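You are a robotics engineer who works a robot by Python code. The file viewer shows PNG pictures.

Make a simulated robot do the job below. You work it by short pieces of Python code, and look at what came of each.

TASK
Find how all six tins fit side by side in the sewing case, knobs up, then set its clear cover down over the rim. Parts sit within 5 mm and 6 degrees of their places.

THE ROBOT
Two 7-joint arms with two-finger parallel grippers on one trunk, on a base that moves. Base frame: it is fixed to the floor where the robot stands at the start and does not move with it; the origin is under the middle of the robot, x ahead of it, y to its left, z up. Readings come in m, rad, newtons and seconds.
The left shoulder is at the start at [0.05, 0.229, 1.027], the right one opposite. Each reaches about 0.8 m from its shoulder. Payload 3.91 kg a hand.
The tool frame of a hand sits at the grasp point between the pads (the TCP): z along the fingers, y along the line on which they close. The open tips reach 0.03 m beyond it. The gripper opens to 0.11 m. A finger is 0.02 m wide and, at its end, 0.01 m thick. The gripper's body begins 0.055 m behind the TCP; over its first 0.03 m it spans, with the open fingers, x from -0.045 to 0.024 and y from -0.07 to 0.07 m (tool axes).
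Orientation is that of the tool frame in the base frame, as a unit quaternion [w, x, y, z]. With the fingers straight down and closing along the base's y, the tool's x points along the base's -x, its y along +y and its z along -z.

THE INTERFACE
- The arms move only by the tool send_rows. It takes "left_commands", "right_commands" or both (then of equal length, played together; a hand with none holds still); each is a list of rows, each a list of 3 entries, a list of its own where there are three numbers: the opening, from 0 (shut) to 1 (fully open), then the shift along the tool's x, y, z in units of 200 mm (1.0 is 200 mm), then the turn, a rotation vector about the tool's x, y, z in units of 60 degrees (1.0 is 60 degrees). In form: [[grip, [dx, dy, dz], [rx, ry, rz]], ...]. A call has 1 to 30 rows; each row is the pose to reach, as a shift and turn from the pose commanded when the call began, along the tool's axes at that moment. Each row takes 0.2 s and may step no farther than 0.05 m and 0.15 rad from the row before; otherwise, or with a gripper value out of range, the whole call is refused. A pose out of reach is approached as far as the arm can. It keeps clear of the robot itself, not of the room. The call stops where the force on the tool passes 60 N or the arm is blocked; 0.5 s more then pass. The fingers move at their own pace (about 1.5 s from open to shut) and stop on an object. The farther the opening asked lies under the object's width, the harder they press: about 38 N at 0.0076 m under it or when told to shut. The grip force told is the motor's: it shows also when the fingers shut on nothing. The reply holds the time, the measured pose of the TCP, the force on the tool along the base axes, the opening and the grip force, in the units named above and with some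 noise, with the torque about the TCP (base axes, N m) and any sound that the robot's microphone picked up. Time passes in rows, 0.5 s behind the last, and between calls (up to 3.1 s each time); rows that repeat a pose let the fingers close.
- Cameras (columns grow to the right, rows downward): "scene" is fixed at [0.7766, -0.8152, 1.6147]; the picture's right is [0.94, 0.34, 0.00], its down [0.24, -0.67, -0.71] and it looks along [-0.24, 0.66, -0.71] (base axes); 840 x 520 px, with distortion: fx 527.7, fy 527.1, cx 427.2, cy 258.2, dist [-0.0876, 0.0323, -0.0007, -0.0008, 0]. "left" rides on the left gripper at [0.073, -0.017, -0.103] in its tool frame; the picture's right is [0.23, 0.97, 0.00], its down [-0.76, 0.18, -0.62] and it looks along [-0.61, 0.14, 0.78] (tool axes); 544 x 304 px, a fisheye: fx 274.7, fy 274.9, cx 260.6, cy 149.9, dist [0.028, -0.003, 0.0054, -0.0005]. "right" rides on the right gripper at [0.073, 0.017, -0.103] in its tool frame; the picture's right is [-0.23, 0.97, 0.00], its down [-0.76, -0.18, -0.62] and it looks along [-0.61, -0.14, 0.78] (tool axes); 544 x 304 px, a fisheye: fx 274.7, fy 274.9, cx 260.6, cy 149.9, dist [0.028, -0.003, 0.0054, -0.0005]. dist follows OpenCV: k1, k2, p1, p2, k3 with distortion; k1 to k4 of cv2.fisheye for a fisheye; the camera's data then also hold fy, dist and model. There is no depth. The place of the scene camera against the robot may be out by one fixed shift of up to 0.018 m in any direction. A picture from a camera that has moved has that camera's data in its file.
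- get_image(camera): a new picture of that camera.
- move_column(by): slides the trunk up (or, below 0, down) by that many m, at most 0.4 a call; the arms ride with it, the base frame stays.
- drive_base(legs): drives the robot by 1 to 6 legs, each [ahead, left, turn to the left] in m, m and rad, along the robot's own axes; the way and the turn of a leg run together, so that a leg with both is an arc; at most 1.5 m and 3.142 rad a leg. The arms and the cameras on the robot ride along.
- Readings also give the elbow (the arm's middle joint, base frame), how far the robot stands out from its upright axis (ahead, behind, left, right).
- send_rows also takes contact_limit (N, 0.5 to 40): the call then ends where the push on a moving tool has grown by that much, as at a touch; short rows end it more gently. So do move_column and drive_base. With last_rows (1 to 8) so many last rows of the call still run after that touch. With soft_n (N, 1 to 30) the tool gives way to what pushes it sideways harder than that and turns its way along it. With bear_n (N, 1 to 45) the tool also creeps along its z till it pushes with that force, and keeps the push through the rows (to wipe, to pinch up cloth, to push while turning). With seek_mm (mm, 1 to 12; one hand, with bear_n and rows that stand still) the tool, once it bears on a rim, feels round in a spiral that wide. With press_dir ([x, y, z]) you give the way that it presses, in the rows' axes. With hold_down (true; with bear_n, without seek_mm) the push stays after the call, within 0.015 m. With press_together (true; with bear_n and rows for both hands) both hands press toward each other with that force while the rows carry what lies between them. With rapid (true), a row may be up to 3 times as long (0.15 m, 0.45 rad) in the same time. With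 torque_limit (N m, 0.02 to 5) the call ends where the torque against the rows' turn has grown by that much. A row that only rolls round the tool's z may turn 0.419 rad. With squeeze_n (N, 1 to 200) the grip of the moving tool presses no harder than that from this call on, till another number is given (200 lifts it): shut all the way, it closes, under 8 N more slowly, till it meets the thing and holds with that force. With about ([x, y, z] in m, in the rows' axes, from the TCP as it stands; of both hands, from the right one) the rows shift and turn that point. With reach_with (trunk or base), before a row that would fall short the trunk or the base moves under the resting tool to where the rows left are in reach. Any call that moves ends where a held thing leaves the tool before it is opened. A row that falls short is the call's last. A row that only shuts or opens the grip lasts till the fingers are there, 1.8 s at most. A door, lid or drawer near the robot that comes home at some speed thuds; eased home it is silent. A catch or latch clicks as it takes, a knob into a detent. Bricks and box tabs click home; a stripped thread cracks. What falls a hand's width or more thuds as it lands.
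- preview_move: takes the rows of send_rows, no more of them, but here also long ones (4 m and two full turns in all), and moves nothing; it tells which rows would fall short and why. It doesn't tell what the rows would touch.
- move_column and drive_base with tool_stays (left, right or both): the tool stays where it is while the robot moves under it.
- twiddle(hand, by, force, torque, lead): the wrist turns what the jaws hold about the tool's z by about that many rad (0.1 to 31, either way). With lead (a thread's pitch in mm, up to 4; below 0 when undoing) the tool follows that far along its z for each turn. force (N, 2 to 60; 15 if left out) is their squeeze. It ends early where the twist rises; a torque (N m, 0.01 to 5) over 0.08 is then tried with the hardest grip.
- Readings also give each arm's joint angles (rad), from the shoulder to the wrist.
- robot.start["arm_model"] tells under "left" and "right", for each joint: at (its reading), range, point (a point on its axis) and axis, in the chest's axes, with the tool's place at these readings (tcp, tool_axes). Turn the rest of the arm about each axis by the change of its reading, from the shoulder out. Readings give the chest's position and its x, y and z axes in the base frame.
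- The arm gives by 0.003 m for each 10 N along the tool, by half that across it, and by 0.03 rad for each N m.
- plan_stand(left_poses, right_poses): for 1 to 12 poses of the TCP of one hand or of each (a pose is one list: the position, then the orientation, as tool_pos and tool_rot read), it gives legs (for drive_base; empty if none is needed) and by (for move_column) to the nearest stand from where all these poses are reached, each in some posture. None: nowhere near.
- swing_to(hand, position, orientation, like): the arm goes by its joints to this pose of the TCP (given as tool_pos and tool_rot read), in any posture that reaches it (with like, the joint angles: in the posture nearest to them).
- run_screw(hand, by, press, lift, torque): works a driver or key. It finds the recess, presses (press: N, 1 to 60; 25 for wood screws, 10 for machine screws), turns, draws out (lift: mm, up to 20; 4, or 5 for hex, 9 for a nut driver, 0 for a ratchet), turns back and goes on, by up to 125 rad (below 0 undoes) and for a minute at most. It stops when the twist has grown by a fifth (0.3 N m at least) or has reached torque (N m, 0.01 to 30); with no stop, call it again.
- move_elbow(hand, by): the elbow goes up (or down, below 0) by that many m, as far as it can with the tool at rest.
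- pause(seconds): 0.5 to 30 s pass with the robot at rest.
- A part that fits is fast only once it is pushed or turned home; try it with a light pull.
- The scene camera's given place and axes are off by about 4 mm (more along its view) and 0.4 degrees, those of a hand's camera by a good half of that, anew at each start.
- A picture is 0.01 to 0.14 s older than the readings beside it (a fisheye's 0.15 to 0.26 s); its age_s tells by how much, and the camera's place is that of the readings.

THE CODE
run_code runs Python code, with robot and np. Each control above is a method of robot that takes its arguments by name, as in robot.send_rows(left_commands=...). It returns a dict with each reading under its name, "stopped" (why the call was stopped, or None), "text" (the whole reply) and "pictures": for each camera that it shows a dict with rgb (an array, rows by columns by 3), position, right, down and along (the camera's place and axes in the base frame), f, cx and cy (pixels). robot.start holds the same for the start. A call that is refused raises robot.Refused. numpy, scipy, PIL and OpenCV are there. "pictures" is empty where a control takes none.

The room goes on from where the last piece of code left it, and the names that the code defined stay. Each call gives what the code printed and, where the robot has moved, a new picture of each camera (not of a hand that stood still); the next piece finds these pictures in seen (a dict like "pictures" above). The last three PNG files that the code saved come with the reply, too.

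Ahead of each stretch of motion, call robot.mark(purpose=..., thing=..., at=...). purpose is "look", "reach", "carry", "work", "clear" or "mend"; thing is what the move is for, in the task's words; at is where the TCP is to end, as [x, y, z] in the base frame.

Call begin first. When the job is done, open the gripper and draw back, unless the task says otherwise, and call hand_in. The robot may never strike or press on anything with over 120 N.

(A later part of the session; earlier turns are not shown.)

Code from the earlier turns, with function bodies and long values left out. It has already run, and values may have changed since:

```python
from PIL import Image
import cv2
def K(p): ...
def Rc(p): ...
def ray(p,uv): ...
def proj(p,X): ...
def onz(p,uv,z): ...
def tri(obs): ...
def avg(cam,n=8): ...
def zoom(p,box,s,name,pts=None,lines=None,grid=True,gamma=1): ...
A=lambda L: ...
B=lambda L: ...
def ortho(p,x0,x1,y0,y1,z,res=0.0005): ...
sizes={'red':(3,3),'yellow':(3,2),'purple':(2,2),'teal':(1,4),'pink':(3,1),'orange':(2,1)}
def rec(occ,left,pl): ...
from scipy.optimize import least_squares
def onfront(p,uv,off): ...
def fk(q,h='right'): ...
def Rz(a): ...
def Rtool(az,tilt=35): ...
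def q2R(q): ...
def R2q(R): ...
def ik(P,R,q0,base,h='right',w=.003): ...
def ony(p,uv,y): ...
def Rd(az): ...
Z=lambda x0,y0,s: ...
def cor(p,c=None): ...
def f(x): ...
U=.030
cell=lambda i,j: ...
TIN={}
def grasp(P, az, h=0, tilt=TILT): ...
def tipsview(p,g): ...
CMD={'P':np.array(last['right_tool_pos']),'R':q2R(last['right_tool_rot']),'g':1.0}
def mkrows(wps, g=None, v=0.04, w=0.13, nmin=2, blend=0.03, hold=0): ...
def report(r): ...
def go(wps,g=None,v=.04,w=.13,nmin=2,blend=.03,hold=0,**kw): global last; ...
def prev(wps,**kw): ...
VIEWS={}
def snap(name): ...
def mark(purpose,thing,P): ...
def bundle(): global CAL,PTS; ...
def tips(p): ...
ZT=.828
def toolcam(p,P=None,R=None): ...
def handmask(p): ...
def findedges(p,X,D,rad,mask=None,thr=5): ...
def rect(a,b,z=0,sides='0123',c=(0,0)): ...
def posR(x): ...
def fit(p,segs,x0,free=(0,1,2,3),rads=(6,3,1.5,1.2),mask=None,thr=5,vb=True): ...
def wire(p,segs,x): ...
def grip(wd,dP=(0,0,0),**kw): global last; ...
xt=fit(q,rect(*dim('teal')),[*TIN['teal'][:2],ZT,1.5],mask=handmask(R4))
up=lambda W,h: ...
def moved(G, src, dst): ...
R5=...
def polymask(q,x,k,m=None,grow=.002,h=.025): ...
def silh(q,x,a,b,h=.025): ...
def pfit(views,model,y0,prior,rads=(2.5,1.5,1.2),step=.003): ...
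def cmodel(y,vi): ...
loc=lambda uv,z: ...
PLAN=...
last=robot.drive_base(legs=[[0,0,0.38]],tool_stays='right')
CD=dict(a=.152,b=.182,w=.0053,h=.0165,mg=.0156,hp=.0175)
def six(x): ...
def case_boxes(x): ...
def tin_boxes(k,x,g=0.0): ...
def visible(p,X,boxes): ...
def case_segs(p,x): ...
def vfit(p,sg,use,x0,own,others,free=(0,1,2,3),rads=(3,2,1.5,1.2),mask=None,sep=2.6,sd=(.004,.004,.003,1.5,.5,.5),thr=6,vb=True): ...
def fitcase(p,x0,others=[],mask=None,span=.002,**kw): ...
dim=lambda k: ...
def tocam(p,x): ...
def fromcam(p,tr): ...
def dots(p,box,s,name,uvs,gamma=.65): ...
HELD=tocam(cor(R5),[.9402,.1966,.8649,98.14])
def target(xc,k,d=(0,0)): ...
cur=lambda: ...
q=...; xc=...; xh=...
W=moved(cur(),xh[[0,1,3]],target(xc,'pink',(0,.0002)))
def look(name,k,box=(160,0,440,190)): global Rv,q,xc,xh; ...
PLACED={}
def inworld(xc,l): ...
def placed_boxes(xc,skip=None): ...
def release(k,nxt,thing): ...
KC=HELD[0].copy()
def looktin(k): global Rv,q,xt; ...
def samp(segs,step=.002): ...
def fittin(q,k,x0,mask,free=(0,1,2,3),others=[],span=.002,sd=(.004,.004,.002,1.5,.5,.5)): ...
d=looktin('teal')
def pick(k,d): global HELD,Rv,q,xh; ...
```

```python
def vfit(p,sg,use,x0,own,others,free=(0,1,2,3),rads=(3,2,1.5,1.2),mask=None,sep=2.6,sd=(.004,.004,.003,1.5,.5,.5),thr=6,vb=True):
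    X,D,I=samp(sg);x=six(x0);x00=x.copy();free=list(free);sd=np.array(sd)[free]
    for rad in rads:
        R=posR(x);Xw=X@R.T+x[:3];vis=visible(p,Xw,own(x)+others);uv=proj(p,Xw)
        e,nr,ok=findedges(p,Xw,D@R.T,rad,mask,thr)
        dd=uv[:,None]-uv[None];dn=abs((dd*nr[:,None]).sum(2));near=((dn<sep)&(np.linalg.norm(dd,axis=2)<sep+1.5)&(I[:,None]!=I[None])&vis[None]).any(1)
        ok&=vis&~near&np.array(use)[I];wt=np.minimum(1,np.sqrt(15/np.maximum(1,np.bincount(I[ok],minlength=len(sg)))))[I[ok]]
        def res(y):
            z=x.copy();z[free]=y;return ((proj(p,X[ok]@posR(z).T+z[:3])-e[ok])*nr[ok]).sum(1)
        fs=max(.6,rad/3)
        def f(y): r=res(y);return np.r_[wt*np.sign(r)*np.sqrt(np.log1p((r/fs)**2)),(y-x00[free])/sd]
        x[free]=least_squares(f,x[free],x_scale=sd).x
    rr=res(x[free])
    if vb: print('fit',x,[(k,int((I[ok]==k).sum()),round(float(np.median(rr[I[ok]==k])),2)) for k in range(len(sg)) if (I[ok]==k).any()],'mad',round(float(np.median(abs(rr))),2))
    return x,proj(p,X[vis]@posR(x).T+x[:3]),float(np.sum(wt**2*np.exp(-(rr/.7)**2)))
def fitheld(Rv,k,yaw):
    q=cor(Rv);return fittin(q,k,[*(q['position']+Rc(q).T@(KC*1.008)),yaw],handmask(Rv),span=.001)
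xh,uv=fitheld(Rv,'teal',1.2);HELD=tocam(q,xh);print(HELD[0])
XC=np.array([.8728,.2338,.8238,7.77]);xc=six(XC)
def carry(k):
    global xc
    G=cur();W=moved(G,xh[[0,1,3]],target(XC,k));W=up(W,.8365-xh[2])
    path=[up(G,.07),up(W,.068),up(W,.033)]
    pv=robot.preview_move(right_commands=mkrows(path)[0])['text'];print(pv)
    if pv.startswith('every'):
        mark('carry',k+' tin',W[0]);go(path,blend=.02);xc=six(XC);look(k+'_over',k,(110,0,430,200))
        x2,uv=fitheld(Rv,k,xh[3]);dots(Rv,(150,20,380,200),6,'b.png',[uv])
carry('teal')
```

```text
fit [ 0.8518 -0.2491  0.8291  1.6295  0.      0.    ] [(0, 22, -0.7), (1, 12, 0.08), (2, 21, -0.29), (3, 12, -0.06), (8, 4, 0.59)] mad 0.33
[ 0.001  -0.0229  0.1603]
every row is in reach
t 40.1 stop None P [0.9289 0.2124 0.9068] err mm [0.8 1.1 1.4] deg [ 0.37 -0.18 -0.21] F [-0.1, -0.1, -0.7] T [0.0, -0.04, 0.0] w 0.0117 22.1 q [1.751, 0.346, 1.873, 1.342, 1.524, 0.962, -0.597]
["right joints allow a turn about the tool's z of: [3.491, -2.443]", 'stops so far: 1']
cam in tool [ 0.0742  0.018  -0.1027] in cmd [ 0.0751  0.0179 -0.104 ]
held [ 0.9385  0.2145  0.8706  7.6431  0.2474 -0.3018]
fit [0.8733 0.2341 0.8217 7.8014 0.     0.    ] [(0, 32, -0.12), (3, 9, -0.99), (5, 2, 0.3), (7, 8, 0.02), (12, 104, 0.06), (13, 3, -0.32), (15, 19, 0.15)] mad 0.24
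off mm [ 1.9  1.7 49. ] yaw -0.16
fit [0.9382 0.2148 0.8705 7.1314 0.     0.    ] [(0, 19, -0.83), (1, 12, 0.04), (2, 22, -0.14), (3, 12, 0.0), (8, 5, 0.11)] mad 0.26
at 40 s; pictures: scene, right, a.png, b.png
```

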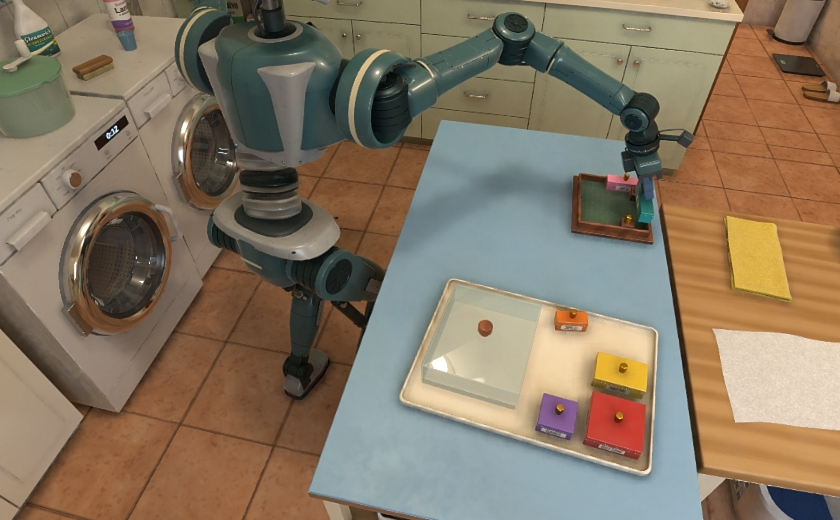

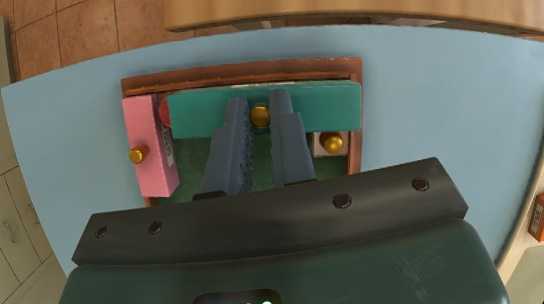

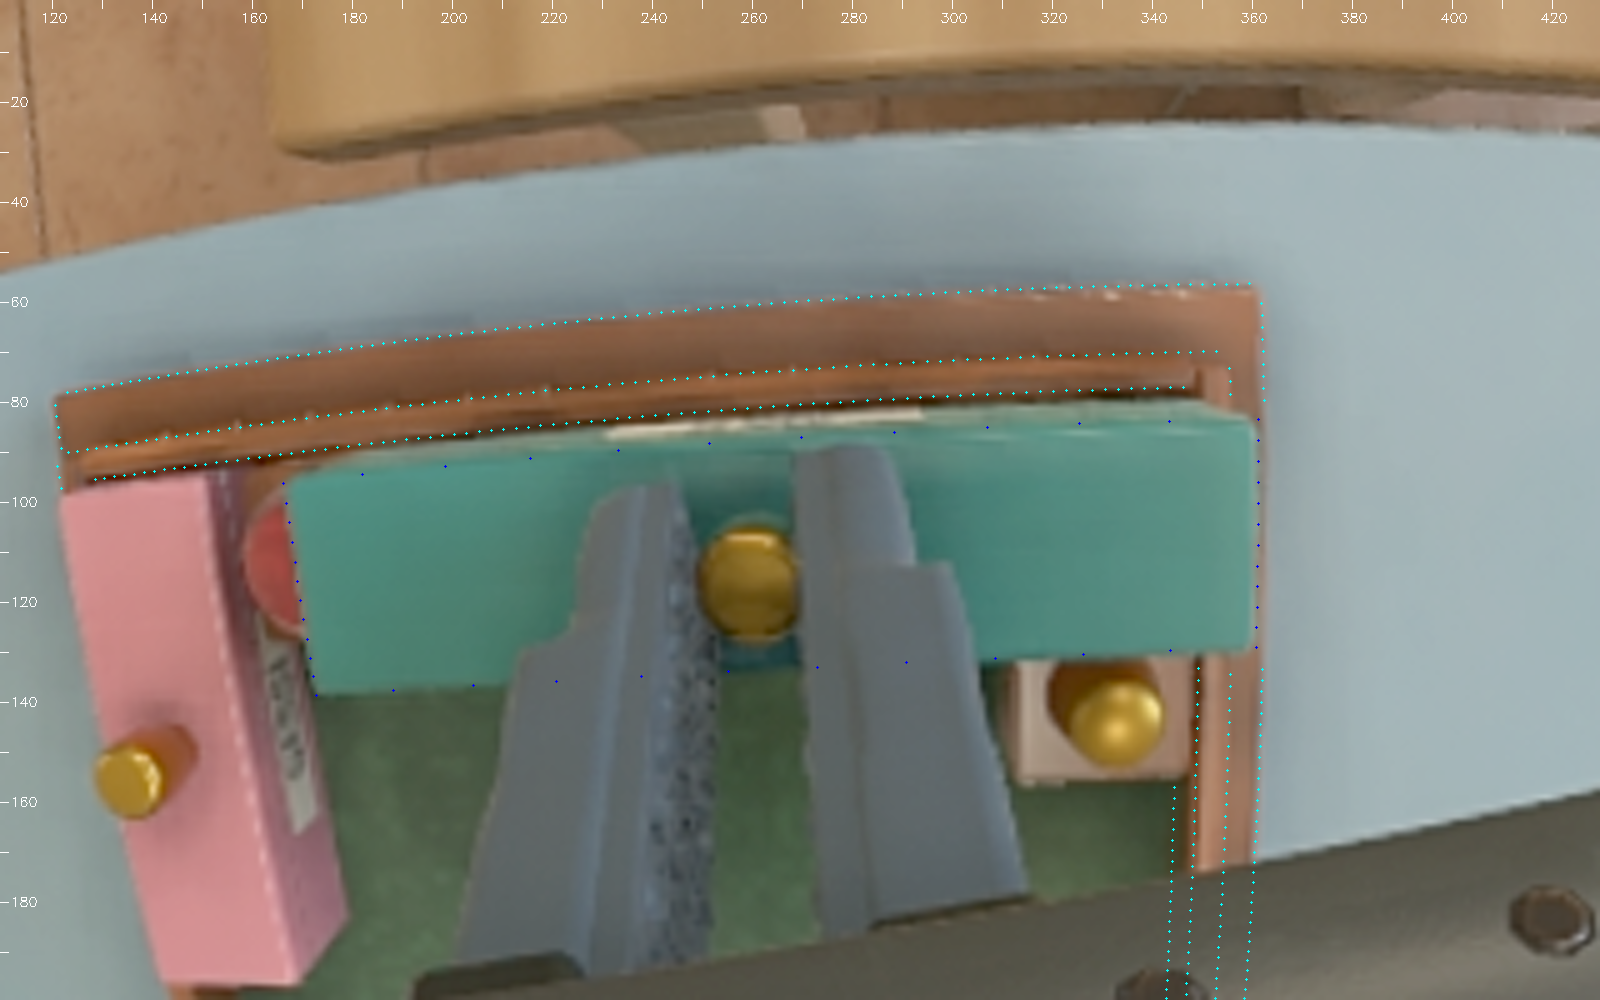

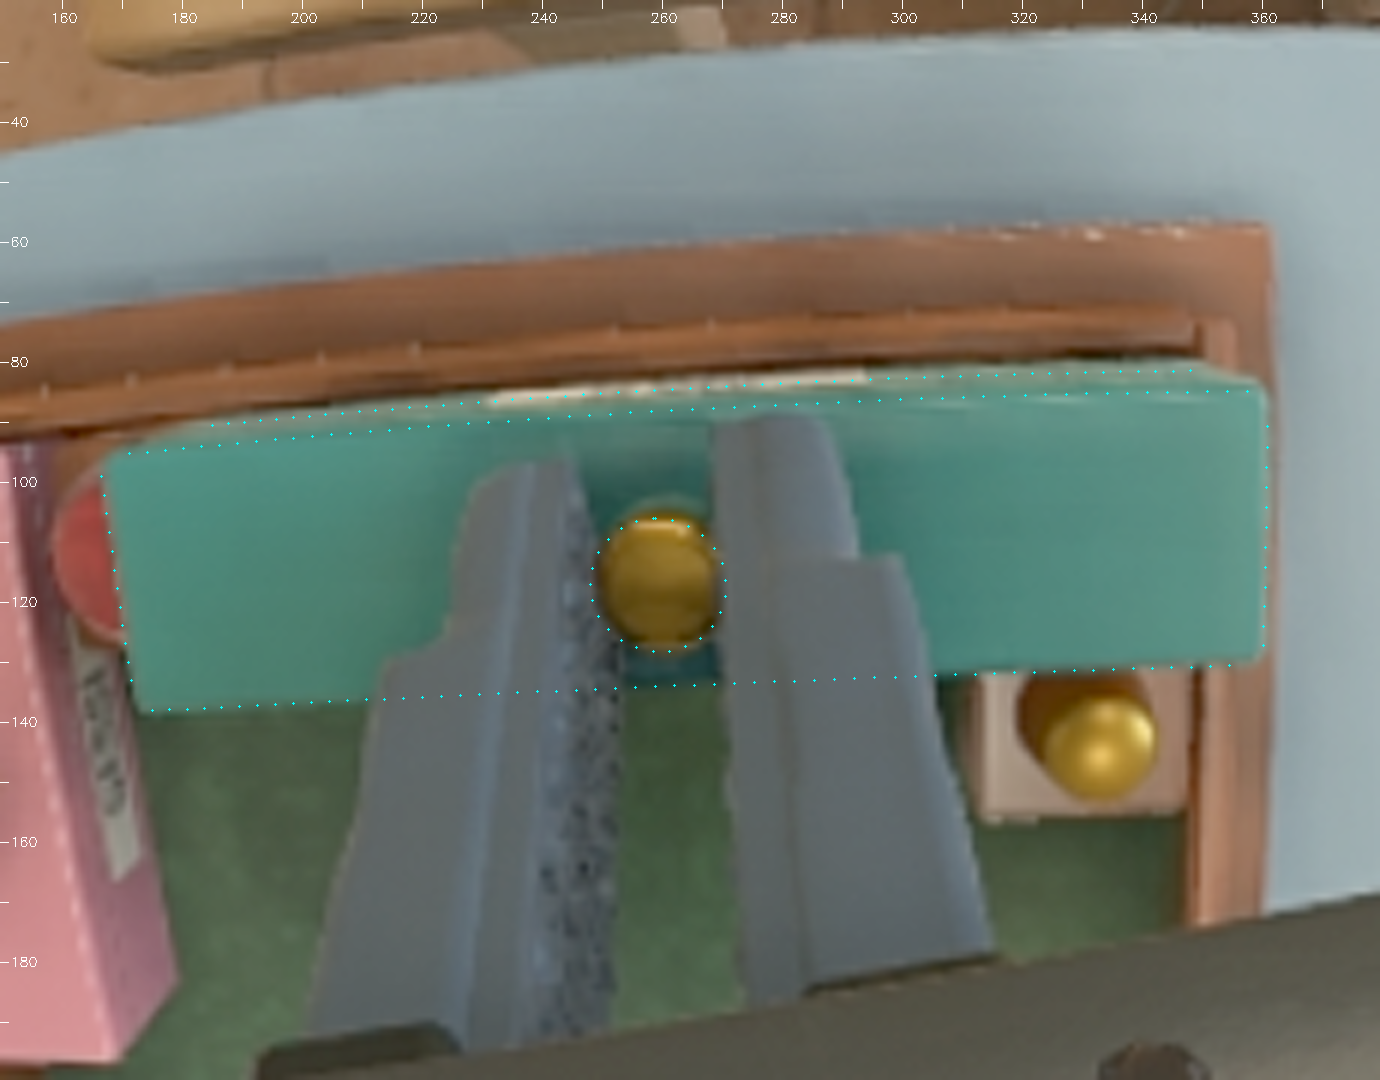

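```python
dim=lambda k:(sizes[k][0]*U-.002,sizes[k][1]*U-.002)
HP=tocam(cor(R5),[.9399,.1965,.8641,98.2])
vs=[]
for nm,H_,k in [('pink_over',HP,'pink'),('pink_mid',HP,'pink'),('pink_over2',HP,'pink'),('pink_in',HP,'pink'),('teal_over',HELD,'teal')]:
    p_=cor(VIEWS[nm]);oth=tin_boxes(k,fromcam(p_,H_),.0015)+(placed_boxes(XC) if k=='teal' else []);m=handmask(VIEWS[nm])
    vs.append([p_,oth,m,fitcase(p_,XC,oth,m)[0]])
keys=['w','h','mg','hp']
for it in range(3):
    data=[]
    for p_,oth,m,x in vs:
        sg,use=case_segs(p_,x);X,D,I=samp(sg);R=posR(x);Xw=X@R.T+x[:3];vis=visible(p_,Xw,case_boxes(x)+oth);uv=proj(p_,Xw)
        e,nr,ok=findedges(p_,Xw,D@R.T,1.8,m,6)
        dd=uv[:,None]-uv[None];dn=abs((dd*nr[:,None]).sum(2));near=((dn<2.6)&(np.linalg.norm(dd,axis=2)<4.1)&(I[:,None]!=I[None])&vis[None]).any(1)
        ok&=vis&~near&np.array(use)[I];S_=np.array(sg);u=np.linalg.norm(X-S_[I,0],axis=1)/np.linalg.norm(S_[I,1]-S_[I,0],axis=1)
        data.append((I[ok],u[ok],e[ok],nr[ok],np.minimum(1,np.sqrt(15/np.maximum(1,np.bincount(I[ok]))))[I[ok]]))
    def res(y):
        CD.update(zip(keys,y[:4]));o=[]
        for j,((p_,_,_,_),(I,u,e,nr,wt)) in enumerate(zip(vs,data)):
            x=six(y[4+4*j:8+4*j]);S_=np.array(case_segs(p_,x)[0]);X=S_[I,0]+u[:,None]*(S_[I,1]-S_[I,0]);o.append(wt*((proj(p_,X@posR(x).T+x[:3])-e)*nr).sum(1))
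        return np.concatenate(o)
    y0=np.r_[[CD[k] for k in keys],np.concatenate([v[3][:4] for v in vs])]
    y=least_squares(res,y0,loss='soft_l1',f_scale=.4,x_scale=np.r_[[.001]*4,[.001,.001,.001,1]*5]).x;r=res(y)
    for j,v in enumerate(vs): v[3]=six(y[4+4*j:8+4*j])
print(CD,y[4:].reshape(-1,4),np.median(abs(r)))
for p_,oth,m,x in vs: fitcase(p_,x,oth,m,span=0.0005)
def fitheld(Rv,k,yaw):
    q=cor(Rv);x=six([*(q['position']+Rc(q).T@(KC*1.01)),yaw]);sg=silh(q,x,*dim(k),h=.0255)+[('c',.006,.017)]
    return vfit(q,sg,[True]*5,x,lambda x:[],[],mask=handmask(Rv),rads=(3,2,1.5),sep=1)[:2]
xh,uv=fitheld(Rv,'teal',7.3);HELD=tocam(q,xh);print(HELD[0]);dots(Rv,(150,20,380,200),6,'b.png',[uv])
look('teal_over','teal',(110,0,430,200))
```

```text
fit [0.8729 0.2349 0.8218 7.7586 0.     0.    ] [(0, 71, -0.05), (1, 73, 0.08), (2, 26, 0.06), (5, 78, -0.05), (6, 25, -0.06), (7, 2, -0.17), (9, 72, -0.05), (10, 31, -0.06), (15, 9, 0.08)] mad 0.07
fit [0.8733 0.2344 0.8238 7.8127 0.     0.    ] [(0, 1, -0.53), (1, 8, 0.57), (3, 46, 0.07), (4, 86, 0.21), (5, 19, 0.07), (11, 44, -0.04), (12, 104, -0.24), (13, 33, -0.31), (15, 3, 0.07)] mad 0.21
fit [0.8733 0.2319 0.8248 7.8299 0.     0.    ] [(0, 2, -1.15), (1, 8, -0.07), (2, 68, 0.19), (4, 16, 0.16), (5, 2, 0.86), (6, 68, -0.18), (8, 3, 0.98), (9, 12, 0.06), (10, 74, -0.03), (12, 39, -0.14), (13, 1, -0.88)] mad 0.15
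fit [0.8717 0.2329 0.8239 7.7307 0.     0.    ] [(2, 61, 0.08), (4, 29, 0.1), (5, 10, -0.05), (6, 62, -0.05), (8, 3, 0.97), (10, 67, -0.05), (12, 39, -0.28), (13, 15, 0.08)] mad 0.09
fit [0.8734 0.2341 0.8216 7.7827 0.     0.    ] [(0, 30, -0.08), (3, 8, -0.98), (5, 2, 0.31), (7, 7, 0.03), (12, 104, 0.11), (13, 3, -0.33), (15, 19, 0.15)] mad 0.24
{'a': 0.152, 'b': 0.182, 'w': np.float64(0.005052942111414465), 'h': np.float64(0.016595800878714196), 'mg': np.float64(0.015999537115219137), 'hp': np.float64(0.019171623067282137)} [[0.8729 0.2349 0.822  7.7693]
 [0.8733 0.2345 0.8241 7.7994]
 [0.8734 0.2318 0.8252 7.8285]
 [0.8719 0.2329 0.8244 7.7731]
 [0.8727 0.234  0.8225 7.9621]] 0.08867639513066392
fit [0.8729 0.2349 0.822  7.7678 0.     0.    ] [(0, 72, -0.05), (1, 73, 0.2), (2, 26, 0.07), (5, 78, -0.17), (6, 25, -0.06), (7, 1, -0.55), (9, 72, -0.05), (10, 31, -0.06), (15, 8, 0.2)] mad 0.17
fit [0.8733 0.2345 0.8241 7.801  0.     0.    ] [(0, 1, -0.55), (1, 9, 0.83), (3, 46, 0.08), (4, 85, -0.05), (5, 19, 0.08), (11, 44, -0.05), (12, 104, 0.07), (13, 32, -0.42), (15, 3, -0.18)] mad 0.18
fit [0.8735 0.2319 0.8253 7.8449 0.     0.    ] [(0, 20, -0.88), (1, 8, -0.06), (2, 68, 0.21), (4, 17, 0.25), (5, 2, 0.63), (6, 68, -0.31), (8, 1, -0.51), (9, 12, -0.06), (10, 74, -0.04), (12, 39, 0.12)] mad 0.2
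fit [0.8719 0.2329 0.8244 7.7857 0.     0.    ] [(0, 8, -1.14), (2, 61, 0.21), (4, 29, 0.22), (5, 10, -0.06), (6, 61, -0.19), (10, 67, -0.02), (12, 39, -0.0), (13, 13, 0.06)] mad 0.15
fit [0.8727 0.2337 0.822  8.0543 0.     0.    ] [(0, 18, 0.24), (3, 12, -0.65), (5, 2, 0.39), (7, 7, 0.17), (12, 104, -0.31), (13, 2, -0.67), (15, 17, 0.4)] mad 0.41
fit [0.9389 0.2141 0.8717 7.3681 0.     0.    ] [(0, 48, -0.26), (1, 13, 0.11), (2, 23, -0.12), (3, 13, 0.07), (4, 5, 0.77)] mad 0.24
[ 0.0013 -0.0229  0.1592]
cam in tool [ 0.0742  0.018  -0.1027] in cmd [ 0.0751  0.0179 -0.104 ]
held [ 0.9389  0.2141  0.8717  7.3681 -0.      0.    ]
fit [0.873  0.2338 0.8219 8.0039 0.     0.    ] [(0, 16, -0.1), (3, 12, -0.78), (5, 1, 0.22), (7, 6, 0.04), (12, 102, 0.14), (13, 2, -0.78), (15, 19, 0.33)] mad 0.33
off mm [ 2.4  1.3 49.8] yaw -0.64
at 40 s; pictures: b.png, a.png
```

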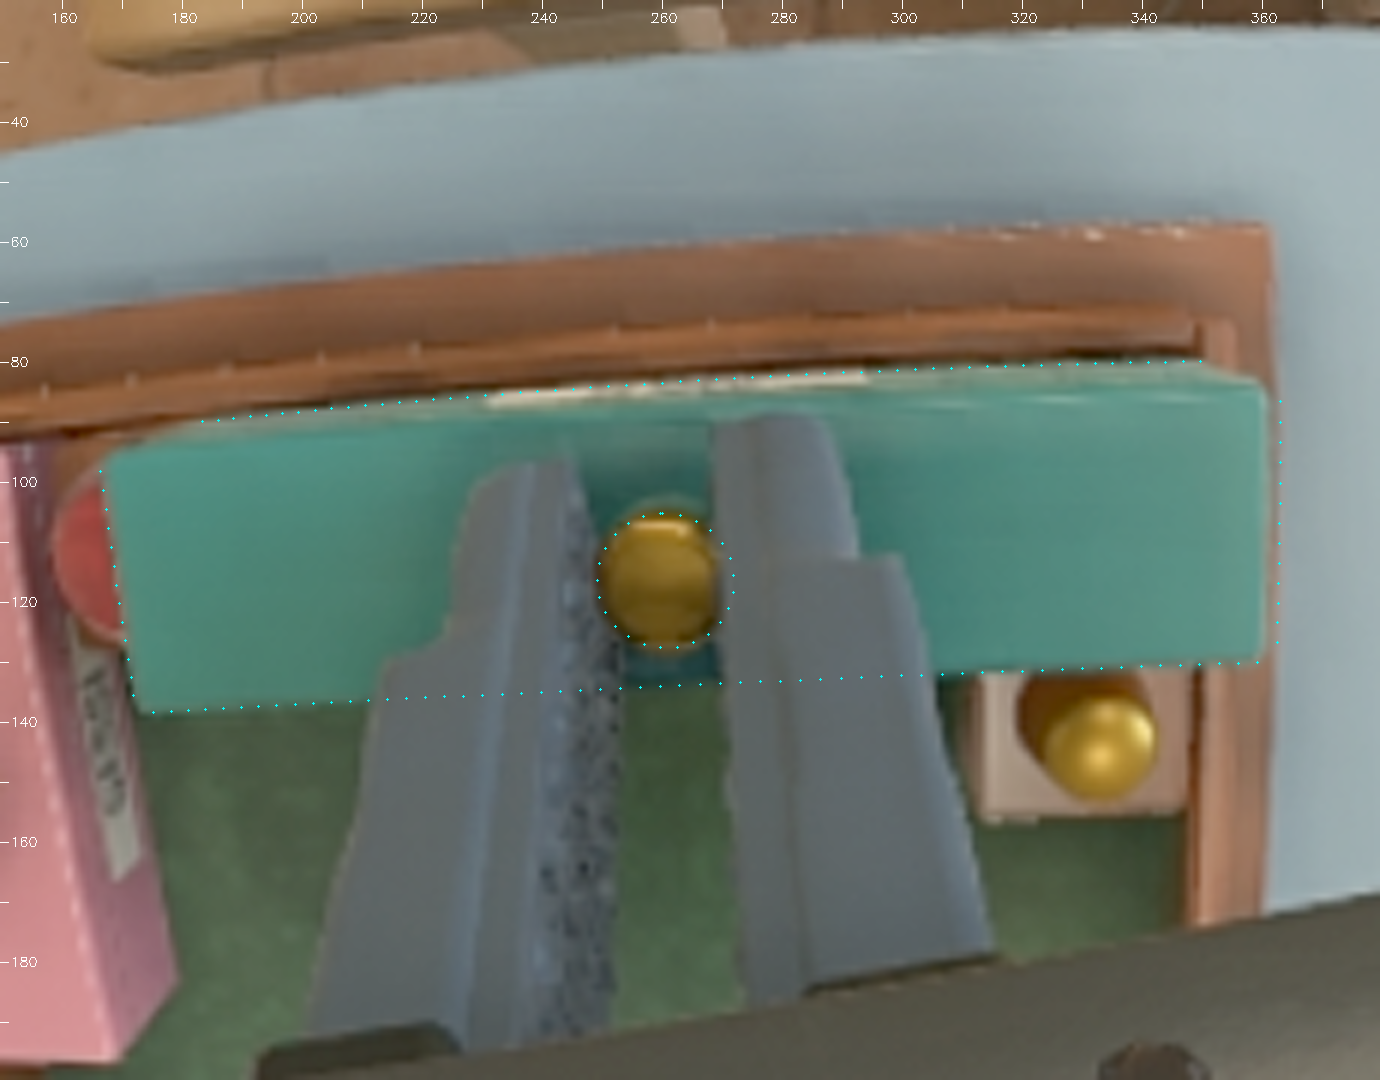

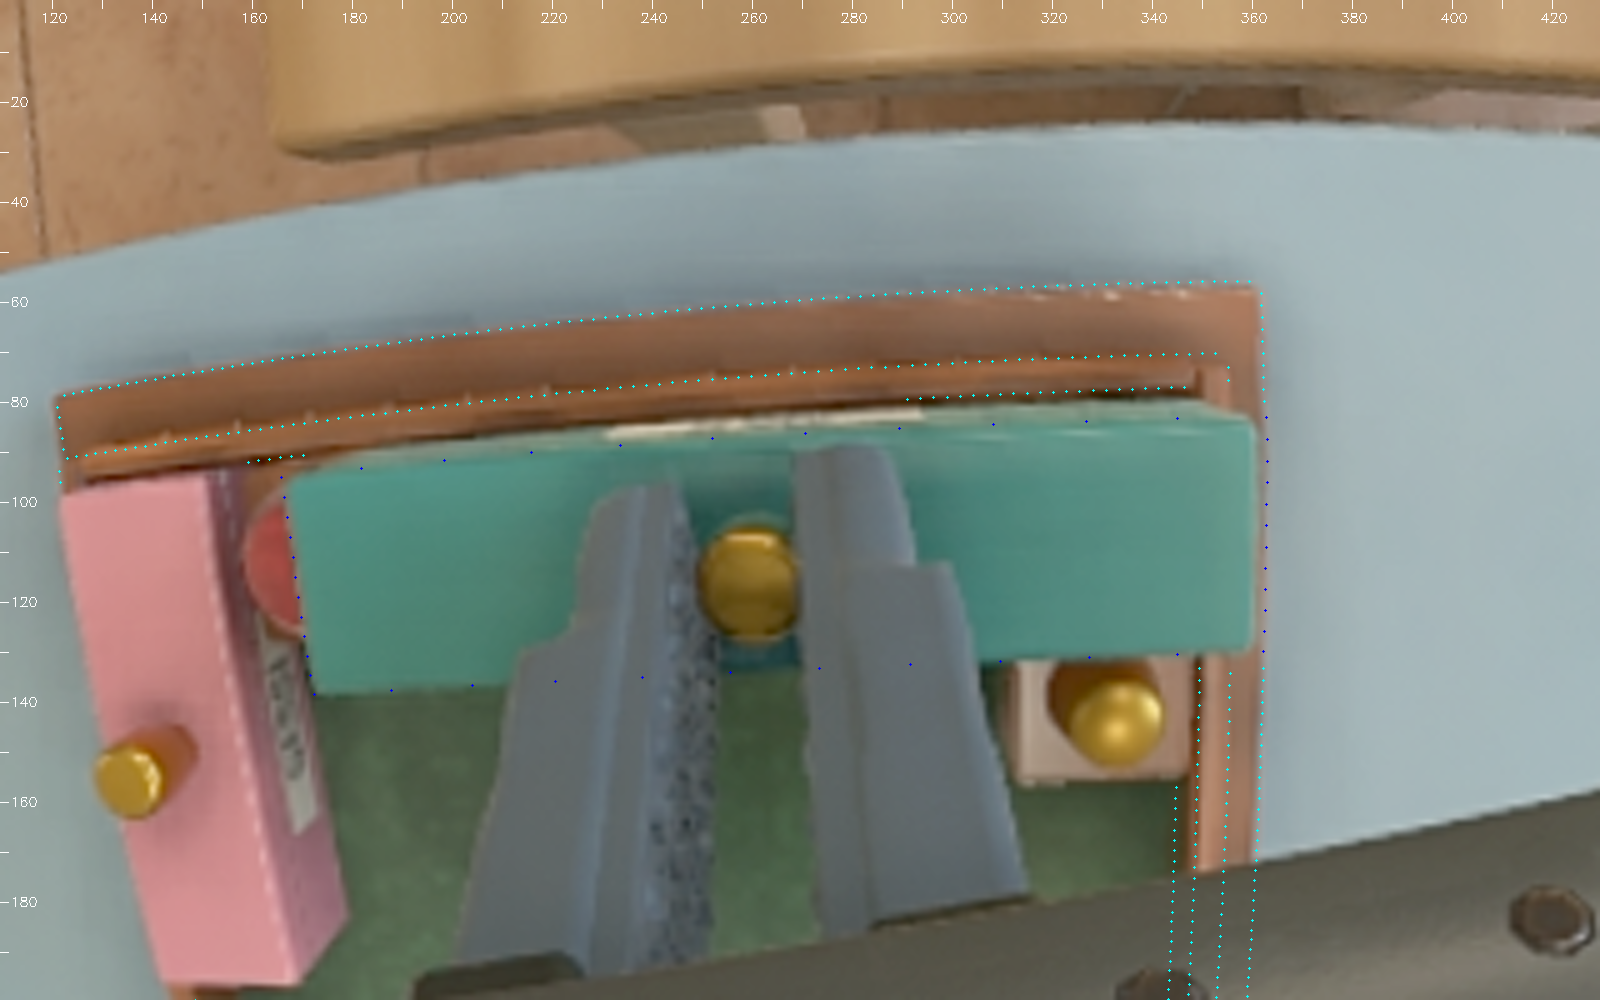

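```python
CD.update(w=.0052,h=.0166,mg=.0157,hp=.018)
HELD=tocam(q,[.9387,.2146,.8708,7.37]);xh=fromcam(q,HELD)
def go(wps,g=None,v=.04,w=.13,nmin=2,blend=.03,hold=0,**kw):
    global last
    e0=np.array(last['right_tool_pos'])-CMD['P']
    rows,P,R,g1=mkrows(wps,g,v,w,nmin,blend,hold)
    last=robot.send_rows(right_commands=rows,**kw);CMD.update(P=P.copy(),R=R,g=g1);report(last)
    if last['stopped']: CMD['P'][2]=last['right_tool_pos'][2]-e0[2]
def lower(k,off,yaw,dz):
    src=xh[[0,1,3]];dst=src-np.r_[Rz(xc[3])[:2,:2]@np.array(off)*1e-3,yaw];W=moved(cur(),src,dst)
    mark('carry',k+' tin',up(W,-dz)[0]);go([up(W,-.006),up(W,-dz)],v=.005,blend=.002,contact_limit=5);look(k+'_in',k,(110,0,430,200))
lower('teal',(2.0,1.8),-.4,.036)
```

```text
t 42.4 stop None P [0.9274 0.209  0.8719] err mm [ 1.  -0.1  2.5] deg [ 0.27 -0.33  0.08] F [-1.5, 1.4, 2.6] T [0.12, 0.01, -0.01] w 0.0117 21.3 q [1.695, 0.361, 1.937, 1.335, 1.576, 0.906, -0.639]
["right joints allow a turn about the tool's z of: [3.491, -2.269]", 'stops so far: 1']
cam in tool [ 0.0737  0.0173 -0.104 ] in cmd [ 0.0747  0.018  -0.1065]
held [ 0.9363  0.2118  0.8369  7.9148 -0.0674 -0.1691]
fit [0.8726 0.233  0.8196 7.6598 0.     0.    ] [(0, 73, 0.05), (3, 1, -1.1), (5, 2, 0.04), (7, 25, 0.03), (12, 103, -0.04), (15, 35, 0.04)] mad 0.16
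off mm [ 0.3  0.5 17.4] yaw 0.25
at 42 s; pictures: scene, right, a.png
```

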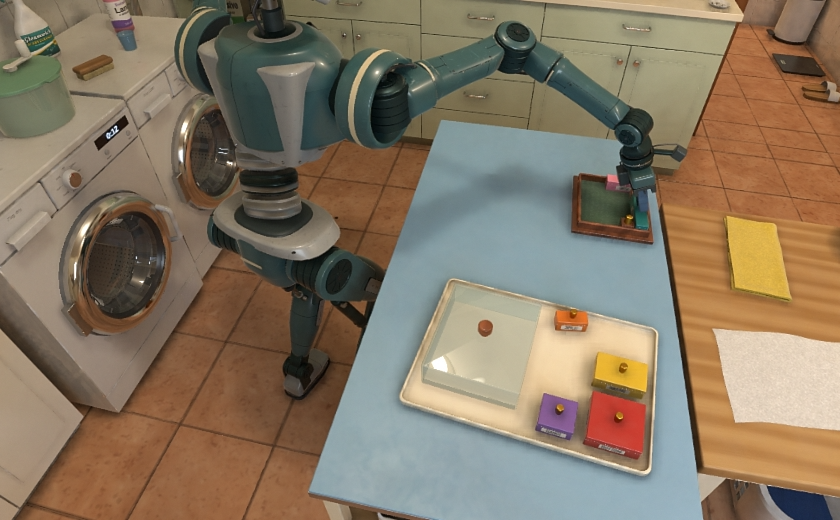

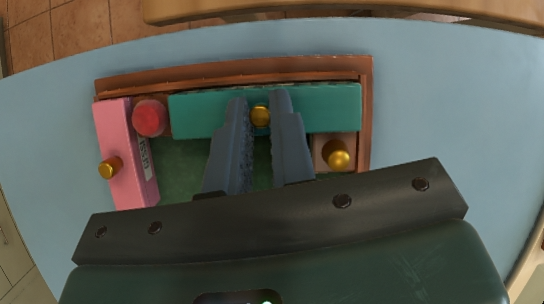

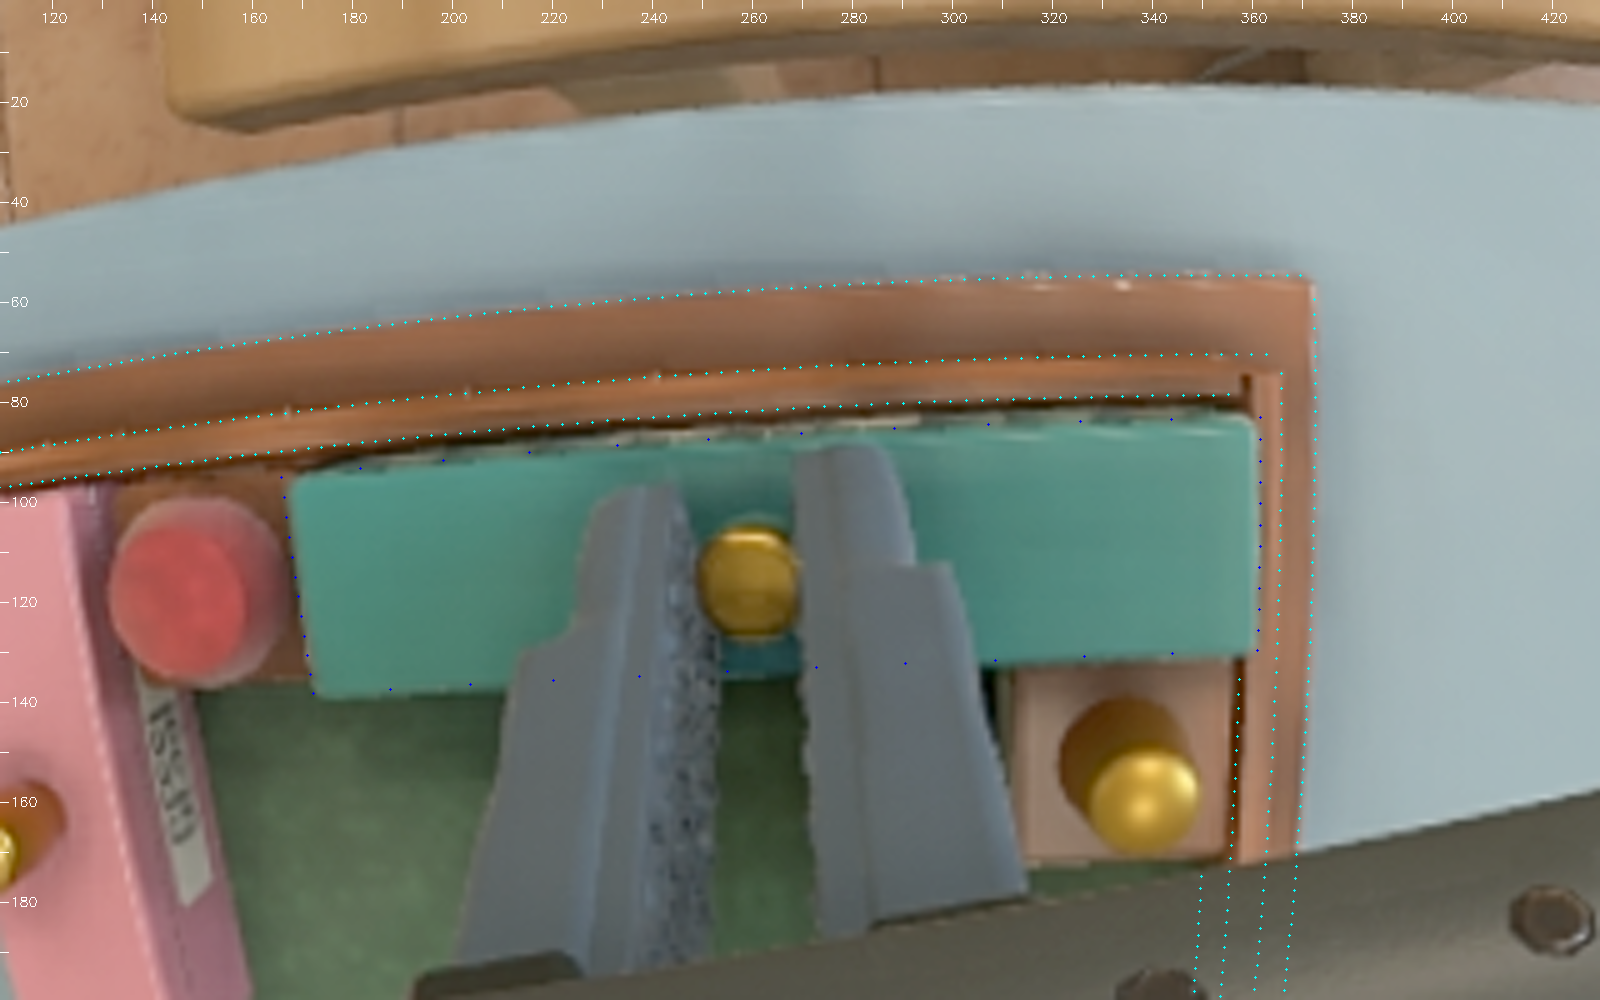

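```python
a=VIEWS['teal_over']['rgb'][70:150,155:375];b=VIEWS['teal_in']['rgb'][70:150,155:375]
Image.fromarray((255*(cv2.resize(np.vstack([a,b]),None,fx=7,fy=7,interpolation=cv2.INTER_CUBIC)/255.)**.6).astype(np.uint8)).save('a.png')
def scene(name='b.png',extra=[]):
    S=avg('scene');S['cam']='scene';qs=cor(S)
    L=wire(qs,rect(.162,.192),XC)
    for k in list(PLACED)+extra: tg=target(XC,k);L+=wire(qs,rect(*dim(k)),[*tg[:2],.835,tg[2]])
    dots(S,(560,160,670,255),10,name,[np.concatenate(L)],gamma=.8);return S
S=scene(extra=['teal'])
```

```text
at 42 s; pictures: a.png, b.png
```

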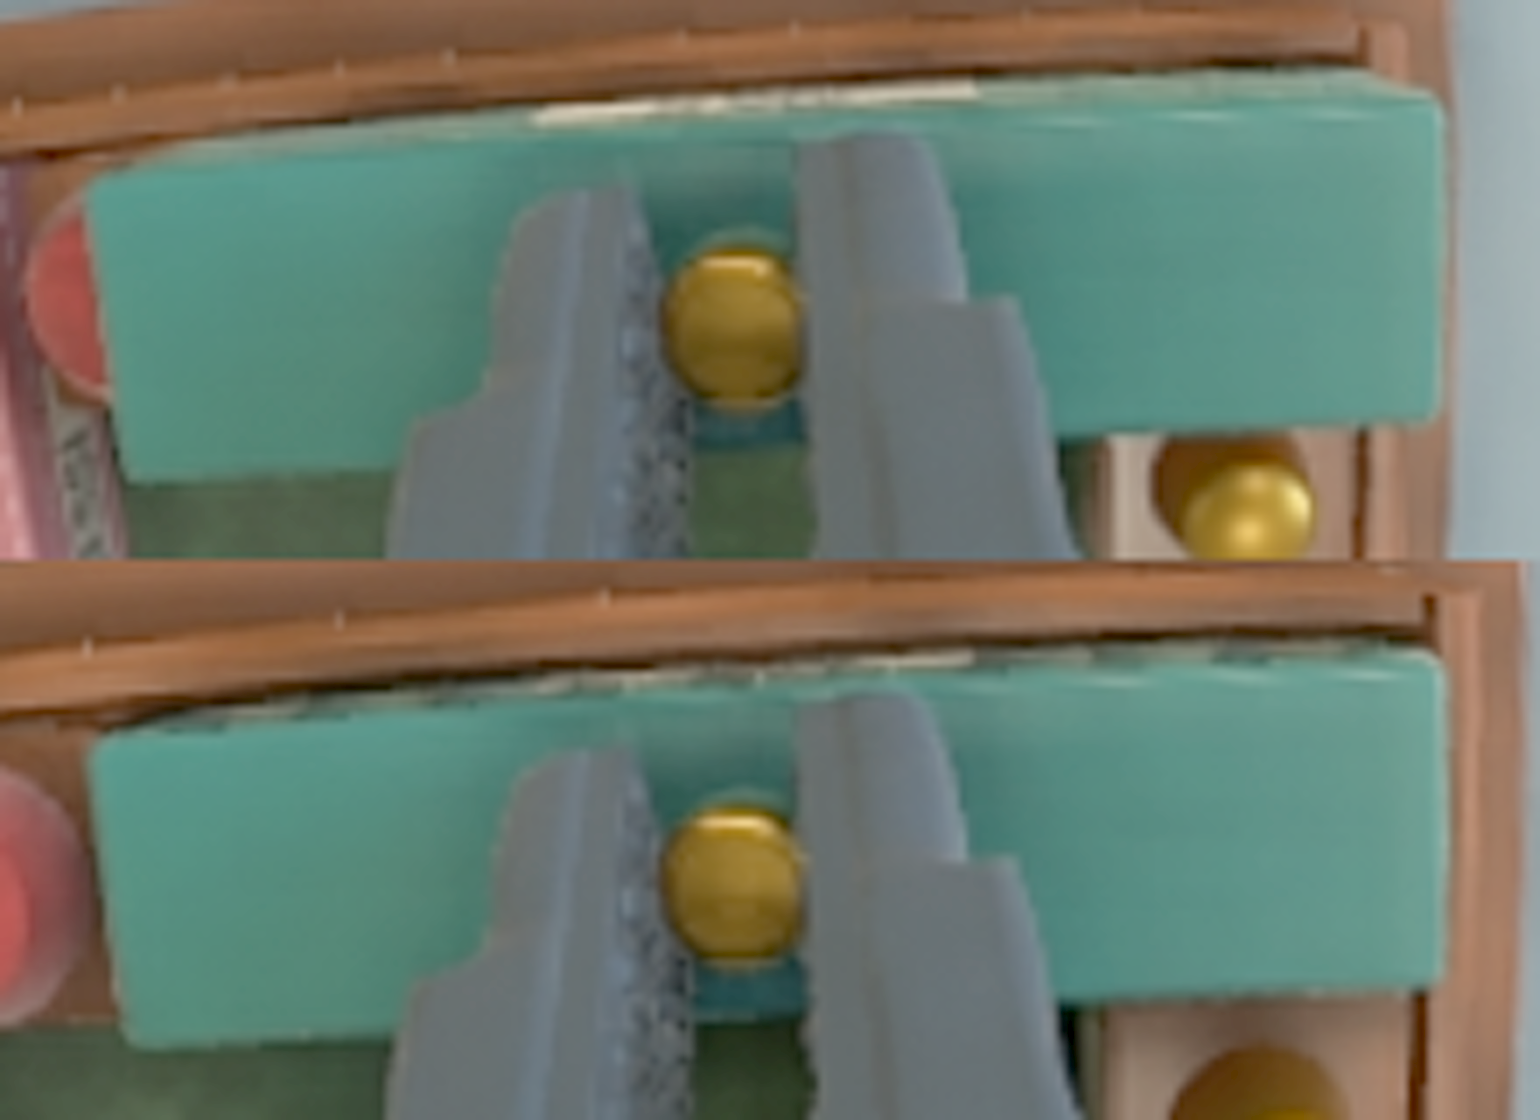

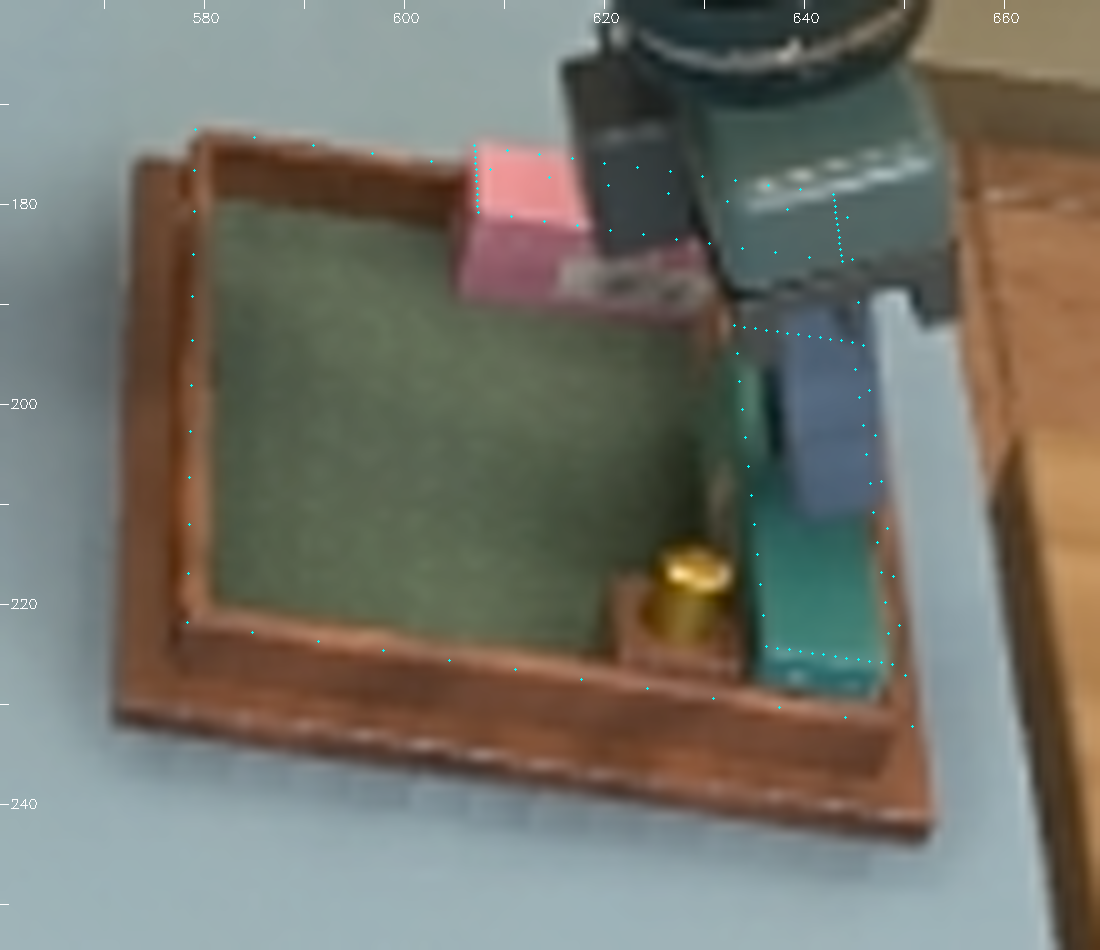

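```python
release('teal',grasp(np.r_[TIN['purple'][:2],ZT],PLAN['purple'][1]),'purple tin')
PLACED['teal'][2]=PLACED['pink'][2]=.0125
d=looktin('purple');S=scene()
```

```text
t 43.0 stop None P [0.9271 0.2096 0.8717] err mm [0.7 0.5 2.3] deg [ 0.04 -0.   -0.19] F [-0.6, 1.0, 1.1] T [0.01, 0.0, -0.03] w 0.0206 0.0 q [1.691, 0.365, 1.936, 1.328, 1.569, 0.915, -0.63]
["right joints allow a turn about the tool's z of: [3.491, -2.269]", 'stops so far: 1']
every row is in reach
t 47.3 stop None P [ 0.8396 -0.3574  0.8975] err mm [-1.6 -1.1 -0.2] deg [ 0.05 -0.01 -0.03] F [-0.2, 0.2, 0.2] T [-0.01, 0.03, 0.01] w 0.0297 0.0 q [2.032, 1.356, 1.391, 1.447, 1.695, 1.058, -0.798]
["right joints allow a turn about the tool's z of: [3.665, -2.094]", 'stops so far: 1']
cam in tool [ 0.0737  0.0169 -0.1048] in cmd [ 0.0732  0.0189 -0.1047]
fit [ 0.8454 -0.3609  0.8293  1.1297  0.      0.    ] [(0, 17, -0.04), (1, 12, -0.05), (2, 6, -0.07), (8, 25, 0.3)] mad 0.13
to go [-0.0007  0.002  -0.0351]
at 47 s; pictures: scene, right, a.png, b.png
```

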